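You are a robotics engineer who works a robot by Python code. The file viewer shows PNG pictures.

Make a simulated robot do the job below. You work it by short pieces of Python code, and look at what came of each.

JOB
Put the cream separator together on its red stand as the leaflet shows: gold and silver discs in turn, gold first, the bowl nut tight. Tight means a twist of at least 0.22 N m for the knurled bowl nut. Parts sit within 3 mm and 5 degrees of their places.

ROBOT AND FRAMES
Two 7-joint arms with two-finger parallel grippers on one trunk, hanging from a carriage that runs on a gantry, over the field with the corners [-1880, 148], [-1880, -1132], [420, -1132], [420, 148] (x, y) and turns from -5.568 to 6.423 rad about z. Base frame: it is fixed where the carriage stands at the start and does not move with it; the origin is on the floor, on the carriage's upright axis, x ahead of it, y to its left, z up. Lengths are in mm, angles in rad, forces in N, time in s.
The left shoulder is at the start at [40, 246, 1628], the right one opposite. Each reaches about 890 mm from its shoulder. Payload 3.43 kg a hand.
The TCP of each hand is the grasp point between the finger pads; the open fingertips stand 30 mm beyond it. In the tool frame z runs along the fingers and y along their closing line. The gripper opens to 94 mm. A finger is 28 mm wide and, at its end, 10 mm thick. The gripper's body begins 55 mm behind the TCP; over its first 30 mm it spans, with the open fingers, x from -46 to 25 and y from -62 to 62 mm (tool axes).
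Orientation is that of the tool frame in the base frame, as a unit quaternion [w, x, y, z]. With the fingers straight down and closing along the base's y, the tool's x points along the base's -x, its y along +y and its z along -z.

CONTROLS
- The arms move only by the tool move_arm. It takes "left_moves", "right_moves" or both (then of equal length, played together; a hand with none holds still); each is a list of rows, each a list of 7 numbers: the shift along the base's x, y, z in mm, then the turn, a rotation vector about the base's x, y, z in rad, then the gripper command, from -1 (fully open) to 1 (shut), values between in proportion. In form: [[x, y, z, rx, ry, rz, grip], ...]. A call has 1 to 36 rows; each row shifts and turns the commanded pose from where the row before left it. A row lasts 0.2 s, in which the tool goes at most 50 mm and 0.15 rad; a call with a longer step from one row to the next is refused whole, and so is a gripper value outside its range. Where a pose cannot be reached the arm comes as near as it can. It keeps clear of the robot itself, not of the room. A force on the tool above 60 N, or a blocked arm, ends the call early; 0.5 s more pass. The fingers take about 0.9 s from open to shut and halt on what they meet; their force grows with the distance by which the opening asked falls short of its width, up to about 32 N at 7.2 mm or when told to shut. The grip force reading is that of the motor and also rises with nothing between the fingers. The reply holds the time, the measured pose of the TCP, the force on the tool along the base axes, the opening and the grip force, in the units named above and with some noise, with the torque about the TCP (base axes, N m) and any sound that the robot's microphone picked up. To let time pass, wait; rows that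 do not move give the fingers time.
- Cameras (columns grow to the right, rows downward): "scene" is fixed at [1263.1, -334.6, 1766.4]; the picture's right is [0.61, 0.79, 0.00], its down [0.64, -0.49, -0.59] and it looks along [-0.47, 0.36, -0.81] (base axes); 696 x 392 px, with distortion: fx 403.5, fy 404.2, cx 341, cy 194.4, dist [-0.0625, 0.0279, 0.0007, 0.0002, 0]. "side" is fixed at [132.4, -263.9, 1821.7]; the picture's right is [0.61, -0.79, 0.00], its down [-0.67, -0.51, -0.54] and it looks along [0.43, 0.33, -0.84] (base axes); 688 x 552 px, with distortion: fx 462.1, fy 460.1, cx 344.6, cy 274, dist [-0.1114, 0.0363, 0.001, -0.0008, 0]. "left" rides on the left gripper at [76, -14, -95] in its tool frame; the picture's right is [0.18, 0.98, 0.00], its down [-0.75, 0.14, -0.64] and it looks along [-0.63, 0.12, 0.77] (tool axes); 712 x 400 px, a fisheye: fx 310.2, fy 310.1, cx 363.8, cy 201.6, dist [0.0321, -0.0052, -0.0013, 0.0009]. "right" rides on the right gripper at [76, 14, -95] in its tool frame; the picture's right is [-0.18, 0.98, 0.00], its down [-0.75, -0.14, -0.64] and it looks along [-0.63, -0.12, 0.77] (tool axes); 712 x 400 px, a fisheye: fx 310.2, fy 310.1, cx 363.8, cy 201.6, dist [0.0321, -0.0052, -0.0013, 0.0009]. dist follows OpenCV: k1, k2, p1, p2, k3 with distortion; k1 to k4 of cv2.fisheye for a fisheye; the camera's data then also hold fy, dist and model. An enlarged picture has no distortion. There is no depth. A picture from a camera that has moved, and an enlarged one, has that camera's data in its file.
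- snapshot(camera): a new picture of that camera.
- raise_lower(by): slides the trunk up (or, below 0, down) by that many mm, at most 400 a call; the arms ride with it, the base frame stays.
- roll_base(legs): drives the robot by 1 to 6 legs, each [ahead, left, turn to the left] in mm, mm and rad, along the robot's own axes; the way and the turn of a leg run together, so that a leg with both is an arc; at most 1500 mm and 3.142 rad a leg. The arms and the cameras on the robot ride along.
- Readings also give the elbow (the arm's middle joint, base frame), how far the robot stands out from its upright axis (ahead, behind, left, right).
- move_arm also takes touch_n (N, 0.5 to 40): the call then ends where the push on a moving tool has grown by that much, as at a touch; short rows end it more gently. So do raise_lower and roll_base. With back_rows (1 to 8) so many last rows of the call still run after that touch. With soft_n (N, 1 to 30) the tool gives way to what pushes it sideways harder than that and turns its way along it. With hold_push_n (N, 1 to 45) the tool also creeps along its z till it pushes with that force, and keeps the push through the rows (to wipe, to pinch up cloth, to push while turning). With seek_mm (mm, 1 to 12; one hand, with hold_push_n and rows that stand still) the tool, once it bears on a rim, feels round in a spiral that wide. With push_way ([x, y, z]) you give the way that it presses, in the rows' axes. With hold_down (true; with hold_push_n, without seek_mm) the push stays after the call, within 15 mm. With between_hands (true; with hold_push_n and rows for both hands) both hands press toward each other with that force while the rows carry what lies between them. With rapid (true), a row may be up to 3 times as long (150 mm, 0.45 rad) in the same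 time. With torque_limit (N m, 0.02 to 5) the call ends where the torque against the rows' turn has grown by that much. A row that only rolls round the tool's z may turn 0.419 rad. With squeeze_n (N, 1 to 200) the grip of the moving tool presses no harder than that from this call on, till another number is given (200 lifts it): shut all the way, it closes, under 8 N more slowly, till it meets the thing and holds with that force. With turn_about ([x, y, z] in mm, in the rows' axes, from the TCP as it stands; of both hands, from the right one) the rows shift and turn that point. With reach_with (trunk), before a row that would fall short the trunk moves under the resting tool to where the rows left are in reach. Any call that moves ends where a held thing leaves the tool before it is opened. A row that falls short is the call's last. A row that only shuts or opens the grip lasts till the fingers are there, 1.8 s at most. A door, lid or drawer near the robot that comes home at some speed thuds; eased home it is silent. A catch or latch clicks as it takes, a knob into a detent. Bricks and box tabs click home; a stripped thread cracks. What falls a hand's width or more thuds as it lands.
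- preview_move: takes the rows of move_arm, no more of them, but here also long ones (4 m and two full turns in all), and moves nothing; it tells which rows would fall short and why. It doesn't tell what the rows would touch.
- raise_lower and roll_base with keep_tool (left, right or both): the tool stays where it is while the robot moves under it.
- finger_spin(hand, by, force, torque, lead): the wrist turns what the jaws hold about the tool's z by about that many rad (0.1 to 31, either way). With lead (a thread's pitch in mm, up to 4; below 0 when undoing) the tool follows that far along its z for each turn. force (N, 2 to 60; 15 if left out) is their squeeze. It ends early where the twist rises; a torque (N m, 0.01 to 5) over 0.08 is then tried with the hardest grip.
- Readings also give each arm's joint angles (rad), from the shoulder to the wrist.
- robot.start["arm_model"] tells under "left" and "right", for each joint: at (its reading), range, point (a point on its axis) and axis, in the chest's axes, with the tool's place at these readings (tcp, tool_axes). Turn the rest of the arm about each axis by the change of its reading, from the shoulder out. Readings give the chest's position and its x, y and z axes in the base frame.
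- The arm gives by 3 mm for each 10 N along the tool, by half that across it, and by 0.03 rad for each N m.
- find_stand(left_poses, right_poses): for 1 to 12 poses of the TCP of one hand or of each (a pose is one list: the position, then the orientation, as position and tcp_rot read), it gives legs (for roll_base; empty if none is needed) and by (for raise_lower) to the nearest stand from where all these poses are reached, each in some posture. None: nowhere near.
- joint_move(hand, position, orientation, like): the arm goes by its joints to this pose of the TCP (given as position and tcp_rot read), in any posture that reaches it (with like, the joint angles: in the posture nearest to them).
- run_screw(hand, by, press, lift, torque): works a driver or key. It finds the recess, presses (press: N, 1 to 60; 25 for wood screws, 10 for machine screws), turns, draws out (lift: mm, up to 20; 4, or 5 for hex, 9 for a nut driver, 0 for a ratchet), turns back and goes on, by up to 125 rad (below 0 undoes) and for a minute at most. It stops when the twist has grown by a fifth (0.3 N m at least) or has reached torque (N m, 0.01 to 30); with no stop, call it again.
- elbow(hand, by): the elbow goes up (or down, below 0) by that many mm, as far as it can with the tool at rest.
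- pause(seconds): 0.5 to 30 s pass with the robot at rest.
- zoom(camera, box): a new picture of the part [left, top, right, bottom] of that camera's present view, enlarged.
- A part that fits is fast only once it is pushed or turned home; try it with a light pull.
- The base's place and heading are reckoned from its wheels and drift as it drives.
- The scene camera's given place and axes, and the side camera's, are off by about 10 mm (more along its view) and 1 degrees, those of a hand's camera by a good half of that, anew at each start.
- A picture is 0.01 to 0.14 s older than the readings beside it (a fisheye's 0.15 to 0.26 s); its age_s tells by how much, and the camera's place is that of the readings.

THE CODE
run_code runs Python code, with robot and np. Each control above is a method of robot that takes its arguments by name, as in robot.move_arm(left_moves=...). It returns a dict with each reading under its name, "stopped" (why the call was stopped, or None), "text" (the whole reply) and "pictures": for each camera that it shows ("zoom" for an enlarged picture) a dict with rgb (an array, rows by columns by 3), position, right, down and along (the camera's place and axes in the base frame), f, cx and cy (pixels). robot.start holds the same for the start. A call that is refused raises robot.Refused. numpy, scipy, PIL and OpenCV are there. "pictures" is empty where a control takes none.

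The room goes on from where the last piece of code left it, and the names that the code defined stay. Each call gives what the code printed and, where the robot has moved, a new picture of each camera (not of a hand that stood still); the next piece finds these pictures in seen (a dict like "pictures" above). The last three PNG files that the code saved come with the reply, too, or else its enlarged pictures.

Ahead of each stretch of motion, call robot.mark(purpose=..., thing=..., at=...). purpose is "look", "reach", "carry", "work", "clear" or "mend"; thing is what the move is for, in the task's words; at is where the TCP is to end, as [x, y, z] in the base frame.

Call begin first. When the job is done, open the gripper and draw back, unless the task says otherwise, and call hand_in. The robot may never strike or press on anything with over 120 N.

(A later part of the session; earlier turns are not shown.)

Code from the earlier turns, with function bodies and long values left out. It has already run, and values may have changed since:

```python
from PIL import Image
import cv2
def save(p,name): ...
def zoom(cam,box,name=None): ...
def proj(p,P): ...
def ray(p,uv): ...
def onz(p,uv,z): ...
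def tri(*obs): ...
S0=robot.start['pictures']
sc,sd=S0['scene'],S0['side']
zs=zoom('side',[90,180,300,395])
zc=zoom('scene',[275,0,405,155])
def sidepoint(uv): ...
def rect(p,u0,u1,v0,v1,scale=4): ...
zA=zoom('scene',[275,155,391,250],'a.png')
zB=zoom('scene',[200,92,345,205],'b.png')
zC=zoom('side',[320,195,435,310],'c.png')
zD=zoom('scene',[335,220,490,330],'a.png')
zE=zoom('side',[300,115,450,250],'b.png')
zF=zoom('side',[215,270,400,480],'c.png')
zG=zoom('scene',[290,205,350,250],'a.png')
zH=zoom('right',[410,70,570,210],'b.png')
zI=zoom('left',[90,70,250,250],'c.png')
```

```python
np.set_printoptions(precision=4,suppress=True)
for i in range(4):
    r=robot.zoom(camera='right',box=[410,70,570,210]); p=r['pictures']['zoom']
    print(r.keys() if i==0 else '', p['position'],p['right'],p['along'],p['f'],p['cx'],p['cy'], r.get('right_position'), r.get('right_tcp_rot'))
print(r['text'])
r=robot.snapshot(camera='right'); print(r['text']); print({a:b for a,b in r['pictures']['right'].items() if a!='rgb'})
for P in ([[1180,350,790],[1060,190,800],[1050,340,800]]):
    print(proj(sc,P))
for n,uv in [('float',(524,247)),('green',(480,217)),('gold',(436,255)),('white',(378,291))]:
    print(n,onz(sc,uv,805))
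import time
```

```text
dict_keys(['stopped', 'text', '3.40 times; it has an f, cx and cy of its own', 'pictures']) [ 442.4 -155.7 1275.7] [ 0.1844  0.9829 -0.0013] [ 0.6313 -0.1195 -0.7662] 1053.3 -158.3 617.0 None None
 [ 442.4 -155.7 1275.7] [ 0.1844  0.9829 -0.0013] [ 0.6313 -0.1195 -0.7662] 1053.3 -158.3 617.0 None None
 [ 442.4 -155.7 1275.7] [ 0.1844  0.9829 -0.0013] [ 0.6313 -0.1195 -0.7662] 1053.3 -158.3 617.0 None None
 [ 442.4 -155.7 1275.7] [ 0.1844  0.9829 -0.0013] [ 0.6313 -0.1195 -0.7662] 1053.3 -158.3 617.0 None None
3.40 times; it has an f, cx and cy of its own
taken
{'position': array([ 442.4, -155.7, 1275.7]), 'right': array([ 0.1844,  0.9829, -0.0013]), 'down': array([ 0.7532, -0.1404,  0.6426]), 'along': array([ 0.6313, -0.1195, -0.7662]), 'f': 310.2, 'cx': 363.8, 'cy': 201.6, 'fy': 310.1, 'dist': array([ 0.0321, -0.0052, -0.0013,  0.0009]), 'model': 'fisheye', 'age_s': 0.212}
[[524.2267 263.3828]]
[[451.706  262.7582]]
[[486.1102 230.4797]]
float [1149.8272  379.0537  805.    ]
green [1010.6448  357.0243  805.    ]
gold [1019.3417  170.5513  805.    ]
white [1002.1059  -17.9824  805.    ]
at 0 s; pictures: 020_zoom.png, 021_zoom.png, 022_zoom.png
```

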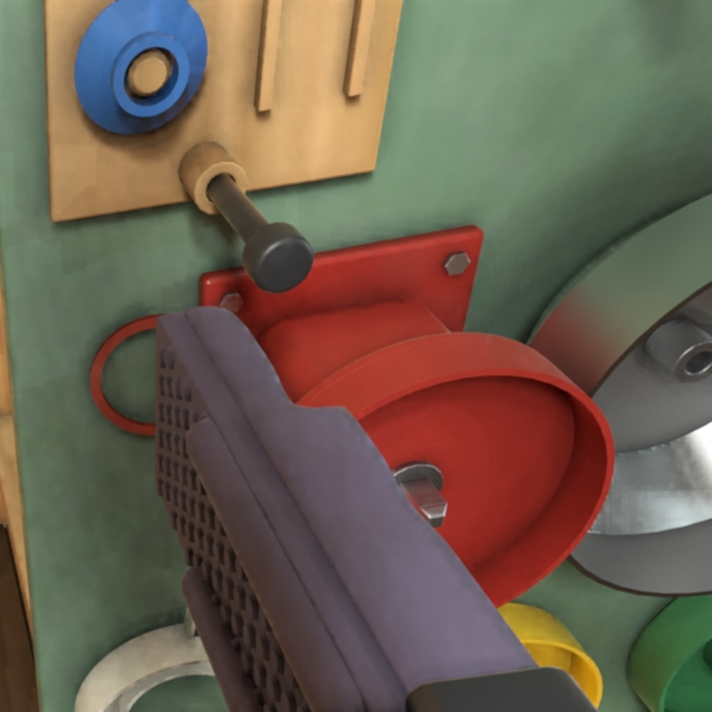

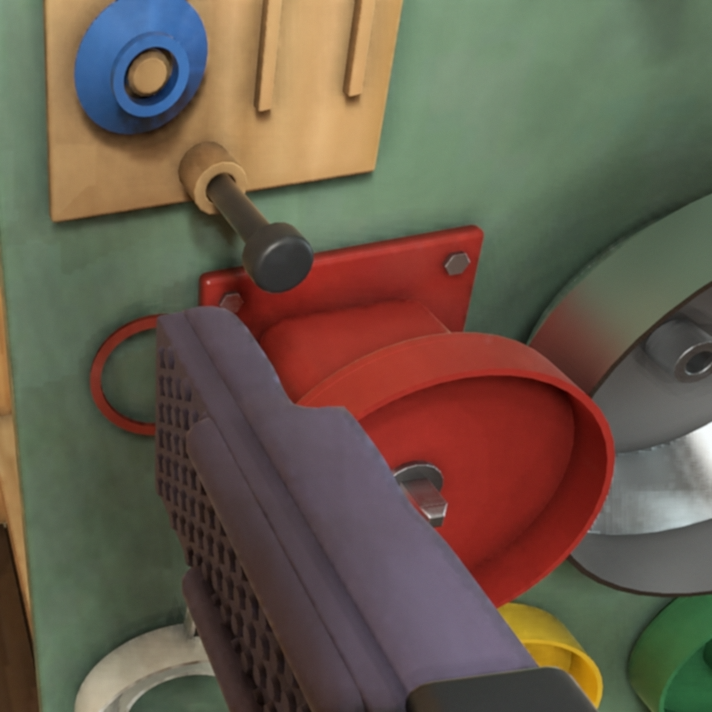

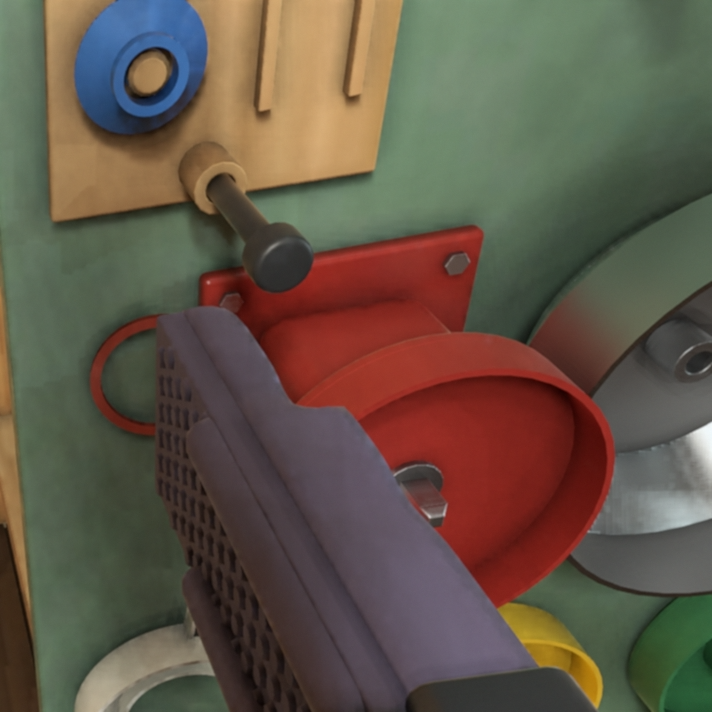

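```python
from scipy.spatial.transform import Rotation as Rot
from scipy.optimize import least_squares
from scipy.ndimage import map_coordinates, gaussian_filter
np.set_printoptions(precision=2,suppress=True)
CORR={c:np.zeros(6) for c in ('scene','side','left','right')}
VIEW={'left':0,'right':0}   # id of the present resting pose of each hand
VN={}
def tag(p,cam):
    p['cam']=cam; p['view']=(cam,tuple(np.round(p['position'],1))+tuple(np.round(p['along'],4))) if cam in VIEW else None
    return p
def zoom(cam,box,name=None):
    p=robot.zoom(camera=cam,box=[float(b) for b in box])['pictures']['zoom']; tag(p,cam)
    if name: save(p,name)
    return p
def snap(cam): return tag(robot.snapshot(camera=cam)['pictures'][cam],cam)
def fix(p,corr=None,vn=None):
    corr=CORR if corr is None else corr; vn=VN if vn is None else vn
    R=np.stack([p['right'],p['down'],p['along']],1); U,_,Vt=np.linalg.svd(R); R=U@Vt
    c=corr[p['cam']]
    if p['view'] in vn: c=c+vn[p['view']]
    R2=R@Rot.from_rotvec(c[:3]).as_matrix()
    q=dict(p); q['position']=np.array(p['position'])+R@c[3:]; q['right'],q['down'],q['along']=R2.T
    return q
for p in (zA,zB,zD,zG,zc,sc): tag(p,'scene')
for p in (zC,zE,zF,zs,sd): tag(p,'side')
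tag(zH,'right');tag(zI,'left');tag(S0['left'],'left');tag(S0['right'],'right')
PO={'boltL':[(zG,(296,55)),(zC,(432,429)),(zH,(231,302)),(zI,(446,320))],
'boltR':[(zC,(271,329)),(zH,(457,263)),(zI,(657,353))],
'bluepeg':[(zA,(115,131)),(zF,(542,140)),(zH,(149,73)),(zI,(210,55))],
'plugtop':[(zA,(183,82)),(zC,(397,428)),(zH,(281,262)),(zI,(190,272))],
'spindle':[(zA,(380,131)),(zC,(424,174)),(zH,(437,519))],
'noz':[(zA,(583,115)),(zC,(174,130)),(zH,(698,363))],
'bc1':[(zC,(281,441)),(zH,(374,170)),(zI,(560,243))],
'bc2':[(zA,(128,247)),(zH,(52,220)),(zI,(230,179))],
'tube':[(zB,(520,155)),(zF,(345,36)),(zI,(678,62))],
'hood':[(zB,(421,76)),(zF,(234,168))],'nut':[(zB,(349,37)),(zF,(135,310))],'peg':[(zB,(234,49)),(zF,(199,408))],'peg2':[(zB,(164,79)),(zF,(264,469))],'peg5':[(zB,(393,235)),(zF,(429,152))],
'bc3':[(zB,(255,36)),(zF,(144,425))],'gt':[(zD,(588,268)),(zE,(569,160))]}
PRI={'scene':[.012]*3+[7,7,12],'side':[.012]*3+[7,7,12],'left':[.007]*3+[4,4,6],'right':[.007]*3+[4,4,6]}
def ba0():
    names=list(PO); X0=[tri(*[(fix(p),uv) for p,uv in PO[n]])[0] for n in names]; cams=list(CORR)
    def un(x): return {c:x[6*i:6*i+6] for i,c in enumerate(cams)}, x[24:].reshape(-1,3)
    def res(x):
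        C,X=un(x); r=[C[c]/PRI[c] for c in cams]
        for n,P in zip(names,X):
            for p,uv in PO[n]: r.append((proj(fix(p,C),P)[0]-uv)/1.5)
        return np.concatenate(r)
    s=least_squares(res,np.concatenate([CORR[c] for c in cams]+X0),loss='soft_l1',x_scale='jac')
    C,X=un(s.x); CORR.update(C)
    for c in cams: print(c,C[c][:3]*57.3,C[c][3:])
    for n,P in zip(names,X): print(n,P,[np.round(proj(fix(p),P)[0]-uv,1).tolist() for p,uv in PO[n]])
ba0()
```

```text
scene [-0.7   0.38  0.65] [ 2.23  0.91 -0.93]
side [-0.66 -0.3   0.36] [ 1.04  6.63 -2.01]
left [ 0.46  0.25 -0.04] [-1.91 -0.24  4.19]
right [-0.5   0.11  0.04] [  2.52   0.4  -11.97]
boltL [701.69   5.98 759.17] [[1.6, -0.2], [0.3, 0.7], [-0.1, 0.2], [-0.9, -0.7]]
boltR [702.12 119.04 757.93] [[0.1, 0.2], [0.1, 0.2], [0.0, -0.1]]
bluepeg [574.96 -42.22 786.18] [[0.1, 0.3], [0.7, -0.3], [0.4, 0.1], [-0.0, -0.5]]
plugtop [629.66  -9.47 873.83] [[-1.2, 0.2], [0.7, 0.6], [0.6, -1.2], [0.1, 1.9]]
spindle [757.42  63.22 892.72] [[0.1, -0.1], [-0.3, 0.2], [-0.2, 0.3]]
noz [772.53 244.25 776.92] [[-0.1, 0.2], [-0.1, 0.2], [0.2, 0.2]]
bc1 [648.07  72.61 752.57] [[-0.4, -1.5], [-0.9, -0.6], [-0.0, 0.0]]
bc2 [643.86 -83.14 753.87] [[-2.9, -1.1], [-0.3, 0.8], [1.0, -0.1]]
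tube [529.99 167.14 832.1 ] [[0.7, 0.4], [-0.5, -0.3], [-0.3, -0.2]]
hood [364.95 166.14 810.34] [[0.6, -0.5], [0.5, 0.6]]
nut [216.79 166.21 756.25] [[-0.1, 0.1], [-0.1, -0.1]]
peg [186.93  49.13 783.75] [[-0.0, 0.0], [-0.0, -0.0]]
peg2 [183.7  -29.56 785.53] [[0.1, -0.1], [0.1, 0.1]]
peg5 [498.89  39.35 782.72] [[-0.2, 0.2], [-0.2, -0.2]]
bc3 [148.65  88.22 752.13] [[-0.9, 0.7], [-0.6, -0.6]]
gt [1185.18  192.28  761.66] [[-0.3, 0.2], [-0.3, -0.3]]
at 0 s; pictures: none, as the robot has not moved
```

```python
SZ={'scene':(696,392),'side':(688,552),'left':(712,400),'right':(712,400)}
def look(cam,P,mag=6,name=None,base=None):
    b=base if base is not None else (S0[cam] if cam in('scene','side') else snap(cam))
    uv=proj(fix(b),np.array(P,float))[0]; W,H=SZ[cam]
    w,h=(W/mag,H/mag) if cam in('scene','side') else (W/mag,W/mag)
    l=np.clip(uv[0]-w/2,0,W-w); t=np.clip(uv[1]-h/2,0,H-h)
    return zoom(cam,[round(l),round(t),round(l+w),round(t+h)],name)
def Rq(q): return Rot.from_quat([q[1],q[2],q[3],q[0]])
def show(p,name,polys=(),pts=(),crop=None,scale=1,ret=False):
    im=p['rgb'].copy(); q=fix(p); off=np.zeros(2)
    if crop is not None: im=im[crop[1]:crop[3],crop[0]:crop[2]]; off=np.array(crop[:2],float)
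    im=cv2.resize(im,None,fx=scale,fy=scale,interpolation=cv2.INTER_CUBIC)
    T=lambda uv:((uv-off+.5)*scale-.5)
    for L in polys:
        for u in T(proj(q,np.array(L,float))):
            if np.all(np.abs(u)<5000): cv2.circle(im,(int(round(u[0])),int(round(u[1]))),0,(0,255,255),-1)
    for P in pts:
        u=T(proj(q,np.array(P,float))[0]); cv2.drawMarker(im,(int(round(u[0])),int(round(u[1]))),(255,0,255),cv2.MARKER_CROSS,7,1)
    if ret: return im
    Image.fromarray(im).save(name)
def seg(a,b,n=20): return np.linspace(np.array(a,float),np.array(b,float),n)
def fingerbox(pos,R,w):
    out=[]
    for s in(-1,1):
        c=[(x,s*y,30) for x,y in((-14,w/2),(14,w/2),(14,w/2+10),(-14,w/2+10),(-14,w/2))]
        for a,b in zip(c,c[1:]): out.append(pos+R.apply(seg(a,b,10)))
        for x in(-14,14): out.append(pos+R.apply(seg((x,s*w/2,30),(x,s*w/2,-30),15)))
    return out
st=robot.start
FB={h:fingerbox(np.array(st[h+'_position']),Rq(st[h+'_tcp_rot']),94) for h in('left','right')}
f1=look('scene',np.array(st['right_position'])+[0,0,0]); f2=look('scene',np.array(st['left_position'])); f3=look('side',np.array(st['left_position'])); f4=look('side',np.array(st['right_position']))
a=np.vstack([show(f1,None,FB['right'],scale=1.5,ret=True),show(f2,None,FB['left'],scale=1.5,ret=True)]); Image.fromarray(a).save('a.png')
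a=np.hstack([show(f3,None,FB['left'],ret=True),show(f4,None,FB['right'],ret=True)]); Image.fromarray(a).save('b.png')
a=np.vstack([show(S0['right'],None,FB['right'],scale=2,crop=(100,80,620,320),ret=True),show(S0['left'],None,FB['left'],scale=2,crop=(100,80,620,320),ret=True)]); Image.fromarray(a).save('c.png')
```

```text
at 0 s; pictures: a.png, b.png, c.png
```

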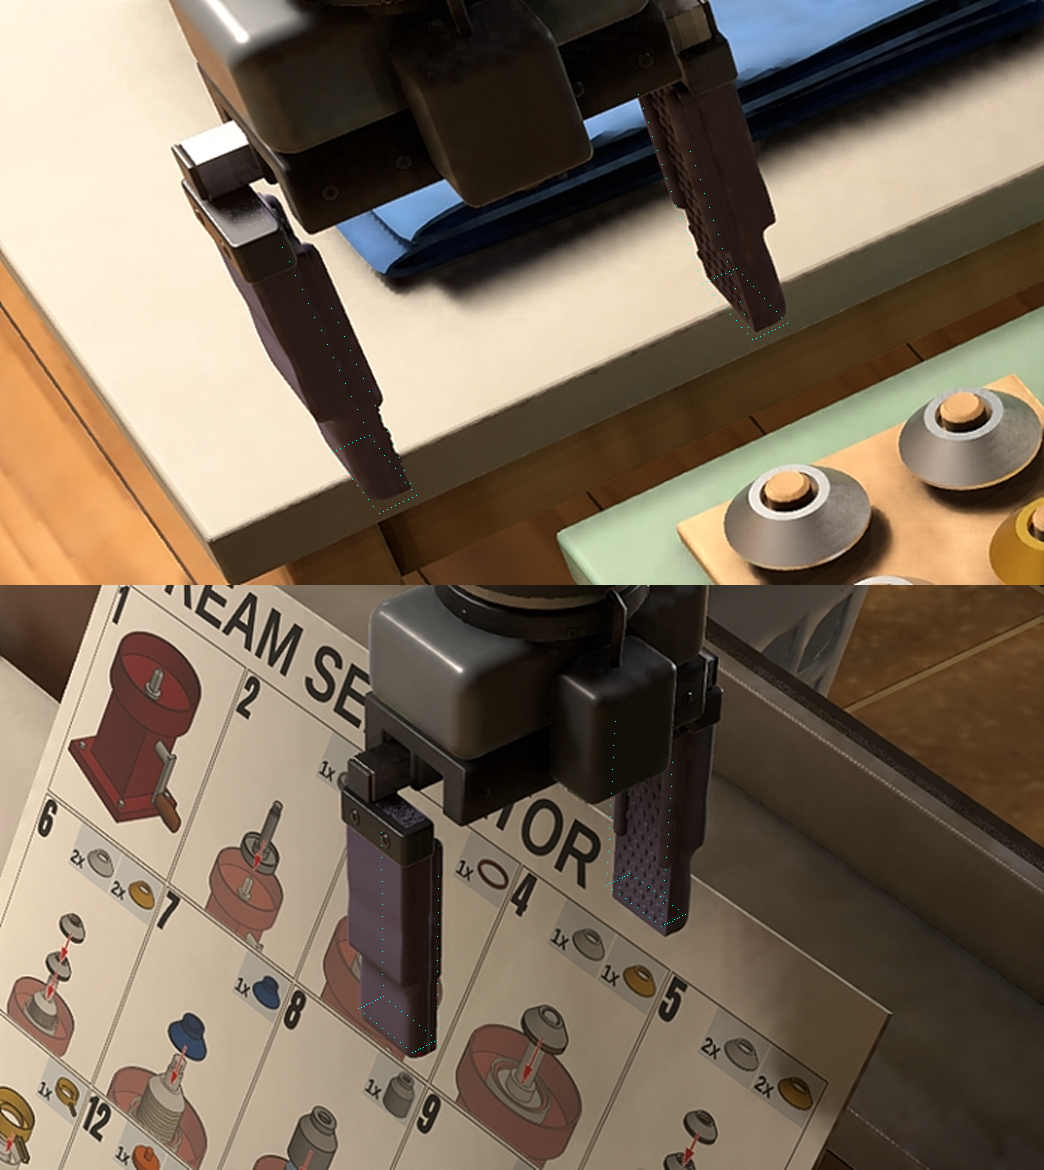

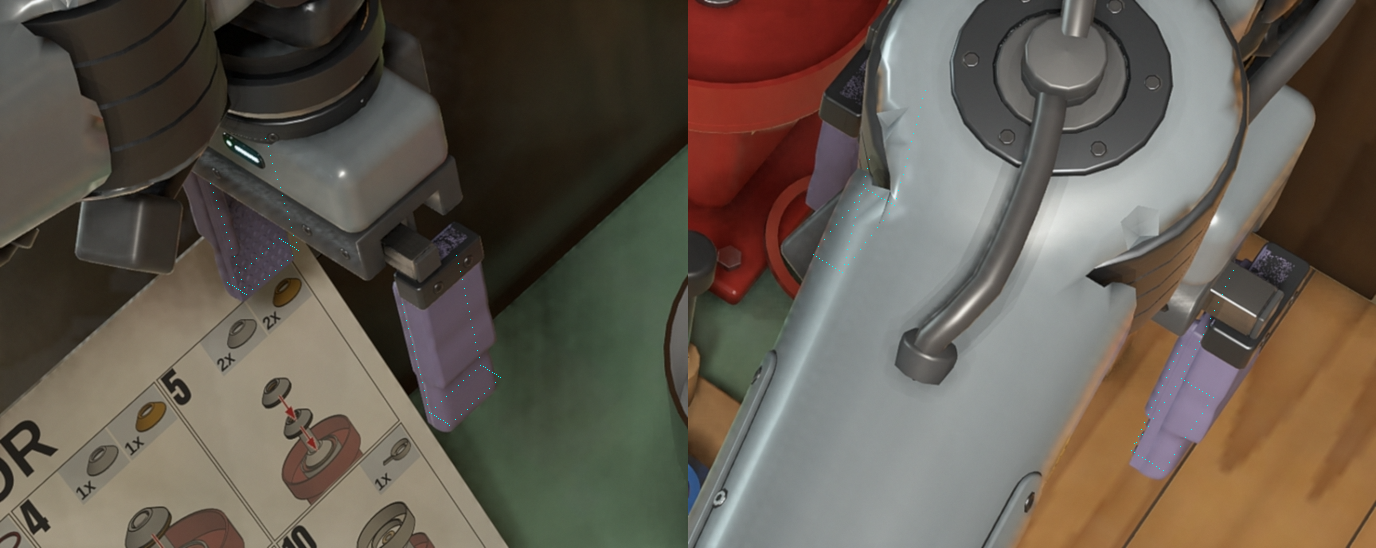

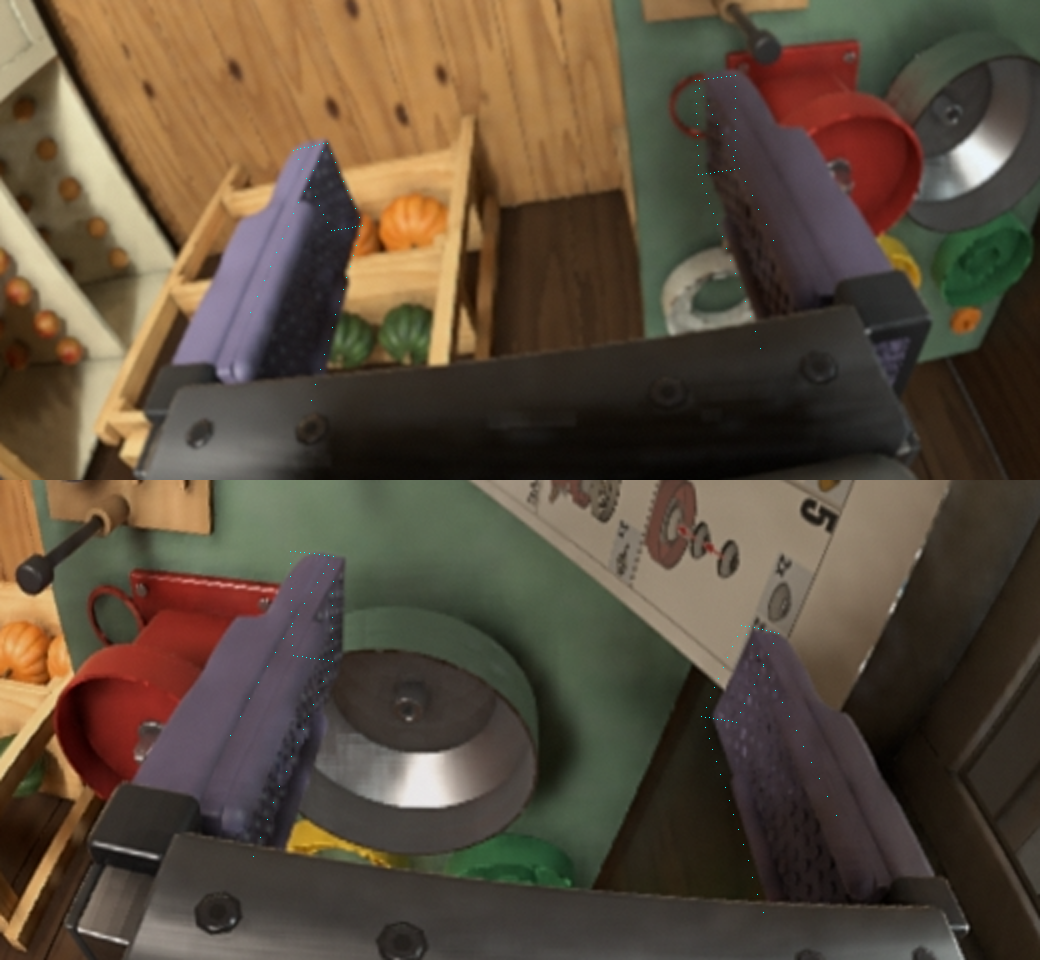

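```python
FZ={}
ims=[]
for h in('right','left'):
    row=[]
    for s in(-1,1):
        P=np.array(st[h+'_position'])+Rq(st[h+'_tcp_rot']).apply([2,s*50,25])
        FZ[h,s]=look(h,P,base=S0[h]); row.append(show(FZ[h,s],None,FB[h],ret=True))
    Image.fromarray(np.hstack(row)).save('a.png' if h=='right' else 'b.png')
```

```text
at 0 s; pictures: a.png, b.png
```

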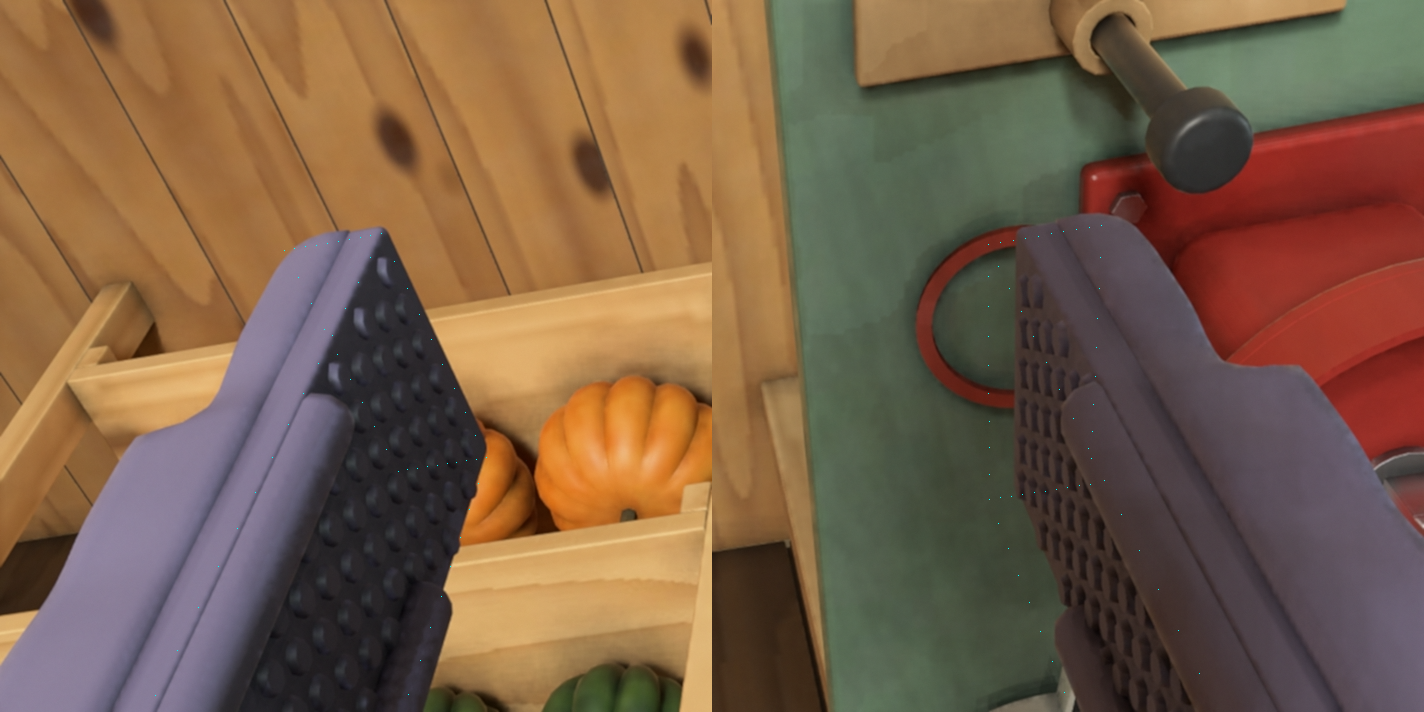

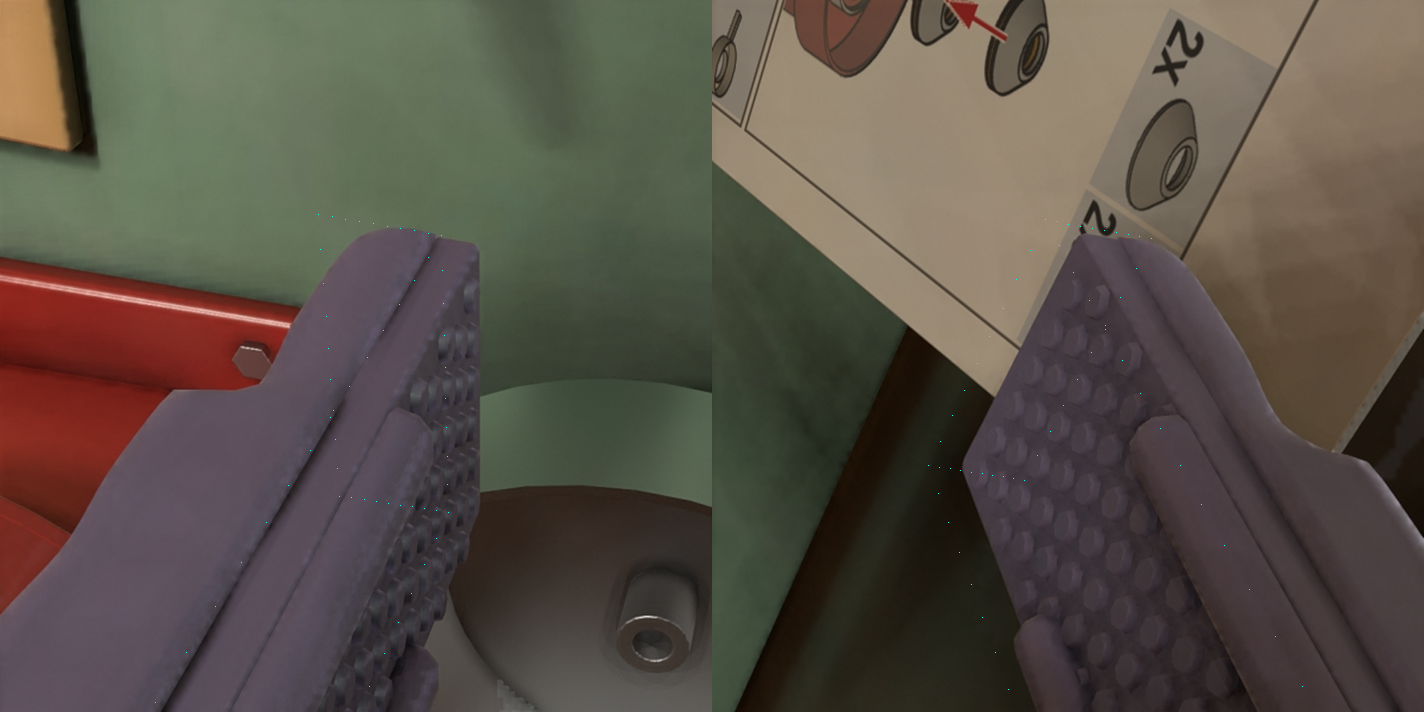

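```python
src='''
def fingerobs(p,uv,hand,sx,sy,rd,w=94): FO.append((p,np.array(uv,float),np.array(rd[hand+'_position']),Rq(rd[hand+'_tcp_rot']),sx,sy,w,hand))
def dirs(q,uv):
    uv=np.atleast_2d(uv); return ((uv[:,0]-q['cx'])/q['f'])[:,None]*q['right']+((uv[:,1]-q['cy'])/q['f'])[:,None]*q['down']+q['along']
def circ_res(q,uv,c,n=None):
    def g(uv):
        d=dirs(q,uv); o=q['position']
        if n is None: X=o+d*((c[2]-o[2])/d[:,2])[:,None]
        else: X=o+d*(((c[:3]-o)@n)/(d@n))[:,None]
        return np.linalg.norm(X-c[:3],axis=1)-c[3]
    g0=g(uv); return g0/np.maximum(np.hypot(g(uv+[.5,0])-g0,g(uv+[0,.5])-g0)*2,1e-6)
def circ(c,n=90,a0=0,a1=360,nrm=None):
    a=np.radians(np.linspace(a0,a1,n,endpoint=False)); L=np.stack([np.cos(a),np.sin(a),0*a],1)*c[3]
    if nrm is not None: L=Rot.align_vectors([nrm],[[0,0,1]])[0].apply(L)
    return np.array(c[:3])+L
def edges(p,c,s=5,n=72,a0=0,a1=360,pol=0,nrm=None,thr=3,chan=None):
    q=fix(p); im=gaussian_filter(p['rgb'].astype(float),(.8,.8,0)); H,W=im.shape[:2]
    U=proj(q,circ(c,n,a0,a1,nrm)); U2=proj(q,circ(c,n,a0+.5,a1+.5,nrm)); C=proj(q,np.array(c[:3]))[0]; out=[]
    t=np.arange(-s-1,s+1.01,.25)
    for u,u2 in zip(U,U2):
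        T=(u2-u)/np.linalg.norm(u2-u); N=np.array([T[1],-T[0]]); N*=np.sign(N@(u-C))
        if not(s+3<u[0]<W-s-4 and s+3<u[1]<H-s-4): continue
        pr=0
        for k in(-1,0,1):
            xy=u+k*T+t[:,None]*N; pr=pr+np.stack([map_coordinates(im[...,j],[xy[:,1],xy[:,0]],order=1) for j in range(3)],1)/3
        G=pr[8:]-pr[:-8]; tt=t[4:-4]
        g=np.linalg.norm(G,axis=1) if pol==0 else pol*(G@(np.ones(3)/1.7 if chan is None else np.array(chan,float)))
        i=np.argmax(g)
        if g[i]<thr*2 or i in(0,len(g)-1): continue
        m=(g>g[i]*.7)&(np.abs(tt-tt[i])<1.6); w=g[m]-g[i]*.7
        out.append(u+N*(tt[m]@w/w.sum()))
    return np.array(out).reshape(-1,2)
def fitc(obs,c0,free=(0,1,2,3),nrm=None,verbose=True):
    c0=np.array(c0,float); free=list(free); Q=[(fix(p),uv) for p,uv in obs if len(uv)]
    def res(x):
        c=c0.copy(); c[free]=x; return np.concatenate([circ_res(q,uv,c,nrm) for q,uv in Q])
    s=least_squares(res,c0[free],loss='cauchy',f_scale=.7); c=c0.copy(); c[free]=s.x
    if verbose: print('  circle',c,[(q['cam'],len(uv),round(float(np.median(np.abs(circ_res(q,uv,c,nrm)))),2)) for q,uv in Q])
    return c
def autoc(ps,c0,free=(0,1,2,3),ss=(8,4,3),name=None,**k):
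    c=np.array(c0,float)
    for s in ss:
        obs=[(p,edges(p,c,s,**k)) for p in ps]; c=fitc(obs,c,free,k.get('nrm'),verbose=(s==ss[-1]))
    if name:
        CI[name]=c; CO[name]=[(p,uv[np.abs(circ_res(fix(p),uv,c))<2.5]) for p,uv in obs if len(uv)>8]
    return c
def ba(verbose=True):
    global FP
    pn=list(PO); cn=list(CO); cams=list(CORR)
    views=list({p['view'] for n in pn for p,_ in PO[n] if p['view']}|{p['view'] for n in cn for p,_ in CO[n] if p['view']})
    X0=[tri(*[(fix(p),uv) for p,uv in PO[n]])[0] for n in pn]
    x0=np.concatenate([CORR[c] for c in cams]+[FP]+[VN.get(v,np.zeros(6)) for v in views]+X0+[CI[n] for n in cn])
    def un(x):
        i=27; V={v:x[i+6*j:i+6*j+6] for j,v in enumerate(views)}; i+=6*len(views)
        return {c:x[6*j:6*j+6] for j,c in enumerate(cams)},x[24:27],V,x[i:i+3*len(pn)].reshape(-1,3),x[i+3*len(pn):].reshape(-1,4)
    def res(x):
        C,F,V,X,K=un(x); r=[C[c]/PRI[c] for c in cams]+[(F-[13.8,0,29.7])/[.4,.4,.4]]+[V[v]/[.0015,.0015,.0015,.4,.4,.4] for v in views]
        cache={}
        def fx(p):
            if id(p) not in cache: cache[id(p)]=fix(p,C,V)
            return cache[id(p)]
        for n,P in zip(pn,X):
            for p,uv in PO[n]: r.append((proj(fx(p),P)[0]-uv)/1.3)
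        for n,k in zip(cn,K):
            for p,uv in CO[n]: r.append(circ_res(fx(p),uv,k)/(.5*np.sqrt(max(len(uv),6)/6)))
        for p,uv,pos,R,sx,sy,w,h in FO:
            Pt=np.array([sx*F[0],sy*(w/2+F[1]),F[2]])
            if p['cam']==h:
                q=fix(toolcam(p),C,{}); r.append((proj(q,Pt)[0]-uv)/3)
            else: r.append((proj(fx(p),pos+R.apply(Pt))[0]-uv)/2.5)
        for grp,sg in SAMEZ:
            zz=np.array([X[pn.index(n)][2] if n in pn else K[cn.index(n)][2] for n in grp]); r.append((zz-zz.mean())/sg)
        return np.concatenate(r)
    s=least_squares(res,x0,loss='soft_l1',x_scale='jac',max_nfev=30)
    C,FP,V,X,K=un(s.x); CORR.update(C); VN.update(V)
    for n,k in zip(cn,K): CI[n]=k
    for n,P in zip(pn,X): PX[n]=P
    if verbose:
        for c in cams: print(c,C[c][:3]*57.3,C[c][3:])
        print('finger',FP,'cost',s.cost)
        for v in views: print(v[0],np.array(v[1][:3]),V[v][:3]*57.3,V[v][3:])
        for n,P in zip(pn,X): print(n,P,[round(float(np.linalg.norm(proj(fix(p),P)[0]-uv)),1) for p,uv in PO[n]])
        for n,k in zip(cn,K): print(n,k,[round(float(np.median(np.abs(circ_res(fix(p),uv,k)))),2) for p,uv in CO[n]])
def toolcam(p):
    q=dict(p); q.update(TC[p['cam']]); q['view']=None; return q
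'''
exec(src)
FO=[];CO={};CI={};PX={};FP=np.array([13.8,0,29.7]);SAMEZ=[(['peg','peg2','peg5','bluepeg'],.5),(['bc1','bc2','bc3'],.7),(['boltL','boltR'],.5)]
TC={}
for h in('left','right'):
    R=Rq(st[h+'_tcp_rot']).inv(); p=S0[h]
    print(h,R.apply(p['position']-np.array(st[h+'_position'])),np.round([R.apply(p[k]) for k in('right','down','along')],4).tolist())
    s=1 if h=='right' else -1
    pos=np.array([76,14.*s,-95]); al=np.array([-.6309,-.119*s,.7667]); al/=np.linalg.norm(al); ri=np.array([-.1841*s,.9829,0]); ri-=al*(ri@al); ri/=np.linalg.norm(ri)
    TC[h]=dict(position=pos,right=ri,down=np.cross(al,ri),along=al); print(TC[h])
for k,(a,b) in {('right',-1):((383,227),(486,447)),('right',1):((305,227),(303,487)),('left',-1):((478,243),(479,508)),('left',1):((368,235),(251,463))}.items():
    fingerobs(FZ[k],a,k[0],1,k[1],st); fingerobs(FZ[k],b,k[0],-1,k[1],st)
fingerobs(f1,np.array((755,331))/1.5,'right',-1,1,st); fingerobs(f1,np.array((411,489))/1.5,'right',-1,-1,st)
fingerobs(f2,np.array((668,350))/1.5,'left',-1,1,st); fingerobs(f2,np.array((436,464))/1.5,'left',-1,-1,st); fingerobs(f2,np.array((614,308))/1.5,'left',1,1,st)
fingerobs(f3,(245,299),'left',1,1,st); fingerobs(f3,(428,421),'left',1,-1,st); fingerobs(f4,(443,464),'right',1,-1,st)
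ba()
```

```text
left [ 76.73 -13.96 -95.53] [[0.1817, 0.9834, 0.001], [-0.7545, 0.14, -0.6412], [-0.6307, 0.1158, 0.7674]]
{'position': array([ 76., -14., -95.]), 'right': array([ 0.18,  0.98, -0.  ]), 'down': array([-0.75,  0.14, -0.64]), 'along': array([-0.63,  0.12,  0.77])}
right [ 76.5   14.81 -95.03] [[-0.1844, 0.9829, -0.0007], [-0.7532, -0.1417, -0.6423], [-0.6313, -0.118, 0.7664]]
{'position': array([ 76.,  14., -95.]), 'right': array([-0.18,  0.98,  0.  ]), 'down': array([-0.75, -0.14, -0.64]), 'along': array([-0.63, -0.12,  0.77])}
scene [-0.3   0.46  0.33] [1.25 5.87 2.56]
side [-0.65 -0.45  0.27] [ 4.25  3.54 -0.23]
left [-0.02  0.57 -0.14] [-6.25 -1.8   1.95]
right [-0.64  0.53  0.18] [  0.82   0.61 -10.23]
finger [13.58  0.53 29.69] cost 21.762753921453047
right [ 442.4 -155.7 1275.7] [-0.02  0.03 -0.  ] [ 0.08  0.04 -0.06]
left [ 445.9  282.3 1176.5] [-0.01  0.02  0.  ] [0.01 0.07 0.07]
boltL [702.18   7.25 764.31] [1.5, 0.6, 0.3, 1.0]
boltR [701.88 119.28 764.24] [0.1, 0.2, 0.2]
bluepeg [576.48 -41.08 790.17] [1.0, 0.7, 0.4, 0.7]
plugtop [630.44  -8.91 877.73] [1.2, 2.1, 1.2, 3.4]
spindle [757.48  63.84 896.81] [0.5, 1.2, 0.7]
noz [771.64 244.01 783.47] [0.5, 0.3, 0.1]
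bc1 [648.56  73.17 758.33] [1.7, 1.1, 0.2]
bc2 [645.19 -81.23 758.36] [2.8, 1.2, 1.0]
tube [530.29 166.27 838.02] [0.3, 0.5, 0.2]
hood [366.5  165.15 816.58] [0.9, 0.8]
nut [219.12 164.86 763.27] [0.3, 0.2]
peg [189.87  48.35 790.04] [0.2, 0.1]
peg2 [186.67 -29.6  790.11] [0.5, 0.4]
peg5 [500.56  39.27 789.93] [1.0, 1.0]
bc3 [151.52  87.32 758.39] [1.2, 0.9]
gt [1181.86  193.5   767.85] [0.6, 0.7]
at 0 s; pictures: none, as the robot has not moved
```

```python
def mont(ims,name,cols=2):
    h=max(i.shape[0] for i in ims); w=max(i.shape[1] for i in ims); rows=-(-len(ims)//cols)
    M=np.zeros((h*rows,w*cols,3),np.uint8)
    for k,i in enumerate(ims): M[k//cols*h:k//cols*h+i.shape[0],k%cols*w:k%cols*w+i.shape[1]]=i
    Image.fromarray(M).save(name)
def around(p,P,half,size=520,polys=(),pts=()):
    q=fix(p); u=proj(q,np.array(P,float))[0]; d=(np.array(P)-q['position'])@q['along']; r=half*q['f']/d
    H,W=p['rgb'].shape[:2]
    cr=(int(np.clip(u[0]-r,0,W-8)),int(np.clip(u[1]-r,0,H-8)),int(np.clip(u[0]+r,8,W)),int(np.clip(u[1]+r,8,H))); s=round(size/(2*r),2)
    print('crop',p['cam'],cr,s)
    return show(p,None,polys,pts,crop=cr,scale=s,ret=True)
SP=PX['spindle'].copy()
ST=[look('scene',SP-[0,0,10]),look('side',SP-[0,0,10]),look('right',SP,base=S0['right']),look('left',SP,base=S0['left'])]
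print(onz(fix(zA),(267,150),900),onz(fix(zA),(494,138),900))
for z in (890,895,900,905):
    c=autoc(ST[:2],[757.5,63.8,z,74],ss=(8,5,3))
mont([around(p,SP,95,polys=[circ(c,120)]) for p in ST],'a.png')
BB=[look('scene',[530,166,790]),look('side',[530,166,790]),look('right',[530,166,790],base=S0['right']),look('left',[530,166,790],base=S0['left'])]
mont([around(p,[530,166,790],65,polys=[circ([530.3,166.3,764,37],60),seg([530.3,166.3,750],[530.3,166.3,840],10)]) for p in BB],'b.png')
```

```text
[726.76  -5.   900.  ] [809.14 117.01 900.  ]
  circle [758.67  63.28 893.27  74.65] [('scene', 46, 0.86), ('side', 69, 0.22)]
  circle [760.21  63.14 893.76  73.24] [('scene', 66, 0.81), ('side', 68, 0.71)]
  circle [760.1   63.33 893.94  73.24] [('scene', 63, 0.67), ('side', 68, 0.79)]
  circle [758.74  62.68 896.06  73.19] [('scene', 63, 0.63), ('side', 68, 0.99)]
crop scene (137, 0, 556, 390) 1.24
crop side (118, 37, 565, 484) 1.16
crop right (36, 103, 574, 641) 0.97
crop left (116, 46, 709, 639) 0.88
crop scene (226, 77, 465, 316) 2.17
crop side (196, 122, 495, 422) 1.74
crop right (159, 126, 448, 416) 1.8
crop left (147, 49, 643, 545) 1.05
at 0 s; pictures: a.png, b.png
```

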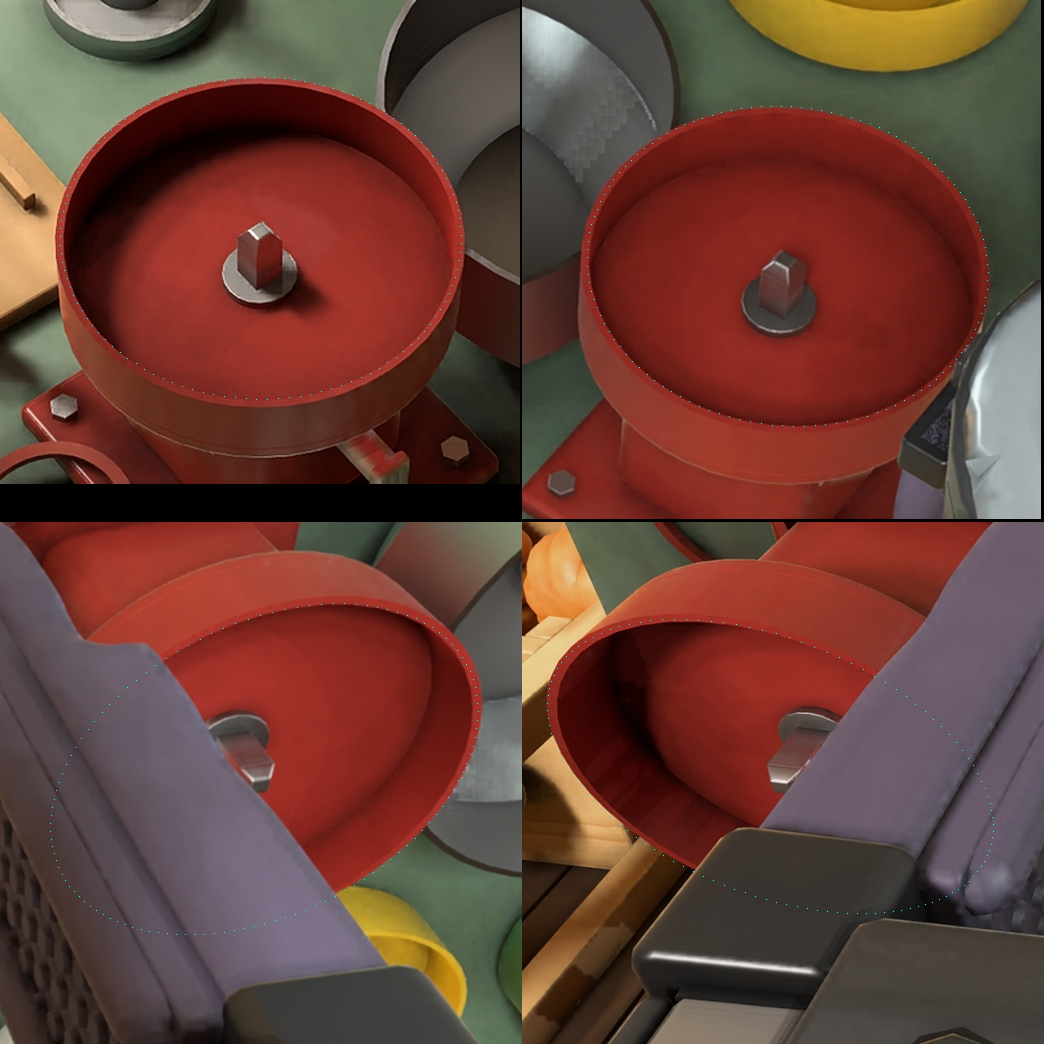

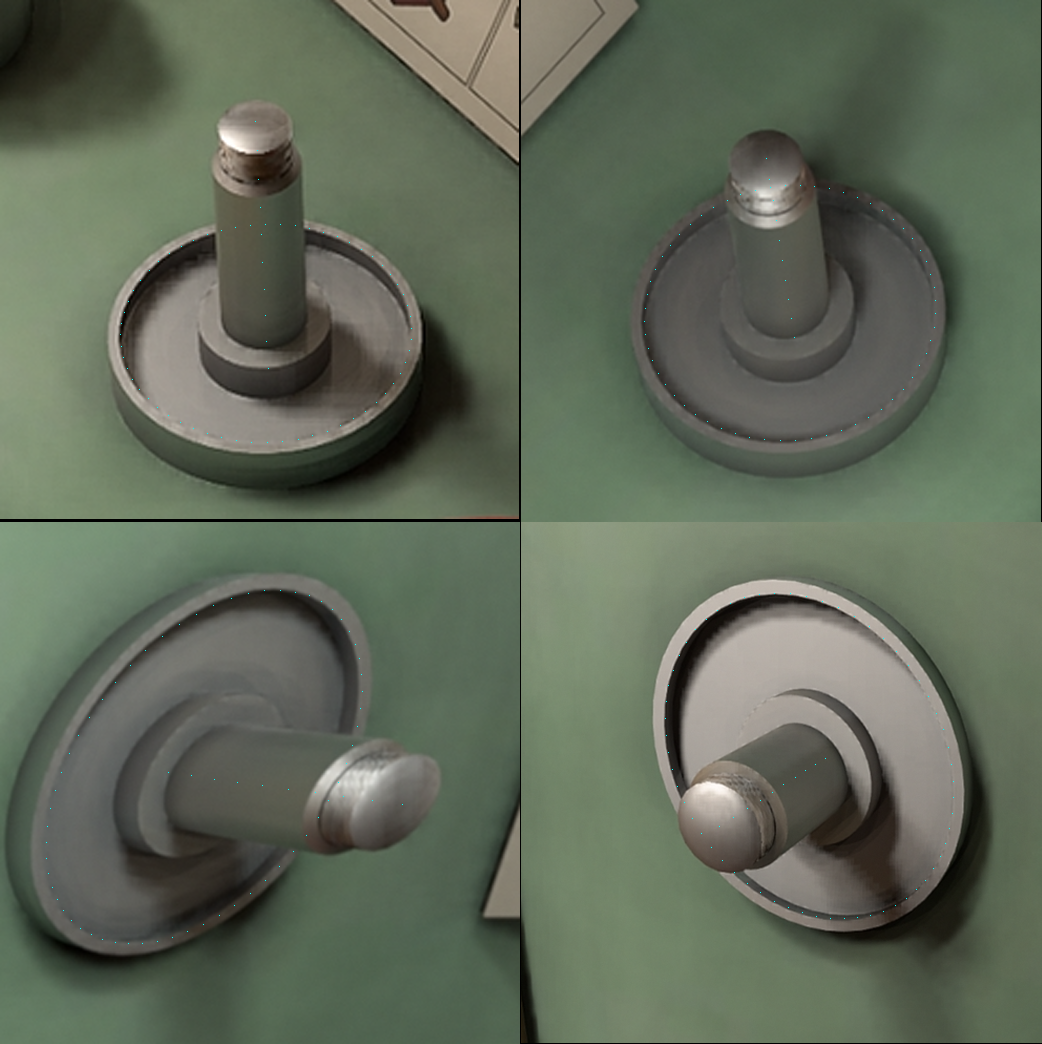

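```python
c=autoc(ST,[758.7,63.3,893.3,72],ss=(4,3,3),pol=1,chan=[1,0,0],name='standin',thr=2)
c=autoc(BB,[530.3,166.3,764,37],ss=(5,3,3),pol=1,name='basein',thr=2)
TK=[look('scene',[772,244,820],mag=4.5),look('side',[772,244,820],mag=5),look('right',[772,244,820],mag=5,base=S0['right']),look('left',[772,244,820],mag=4,base=S0['left'])]
mont([around(p,[772,244,820],135,polys=[circ([771.6,244,835,107],120)]) for p in TK],'a.png')
DD=[look('scene',[540,0,780]),look('side',[540,0,780]),look('right',[540,0,780],base=S0['right']),look('left',[540,0,780],base=S0['left'])]
mont([around(p,[540,0,780],90,polys=[circ([500.5,39.3,790,7],20),circ([500.5,39.3,770,30],50),circ([576.5,-41,790,7],20),circ([576.5,-41,770,30],50)]) for p in DD],'b.png')
```

```text
circle [758.47  63.02 894.1   71.75] [('scene', 68, 1.13), ('side', 72, 0.41), ('right', 39, 0.44), ('left', 31, 0.85)]
  circle [758.47  63.02 894.1   71.75] [('scene', 68, 1.13), ('side', 72, 0.41), ('right', 39, 0.45), ('left', 32, 0.88)]
  circle [530.23 165.97 763.37  37.1 ] [('scene', 59, 0.17), ('side', 62, 1.19), ('right', 68, 0.59), ('left', 65, 1.73)]
  circle [530.26 165.98 763.38  37.13] [('scene', 60, 0.18), ('side', 61, 1.22), ('right', 68, 0.62), ('left', 61, 1.65)]
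crop scene (144, 0, 548, 390) 1.29
crop side (108, 40, 581, 513) 1.1
crop right (59, 197, 466, 604) 1.28
crop left (63, 31, 703, 671) 0.81
crop scene (173, 20, 519, 366) 1.5
crop side (128, 59, 557, 488) 1.21
crop right (56, 0, 586, 521) 0.98
crop left (207, 129, 653, 575) 1.17
at 0 s; pictures: a.png, b.png
```

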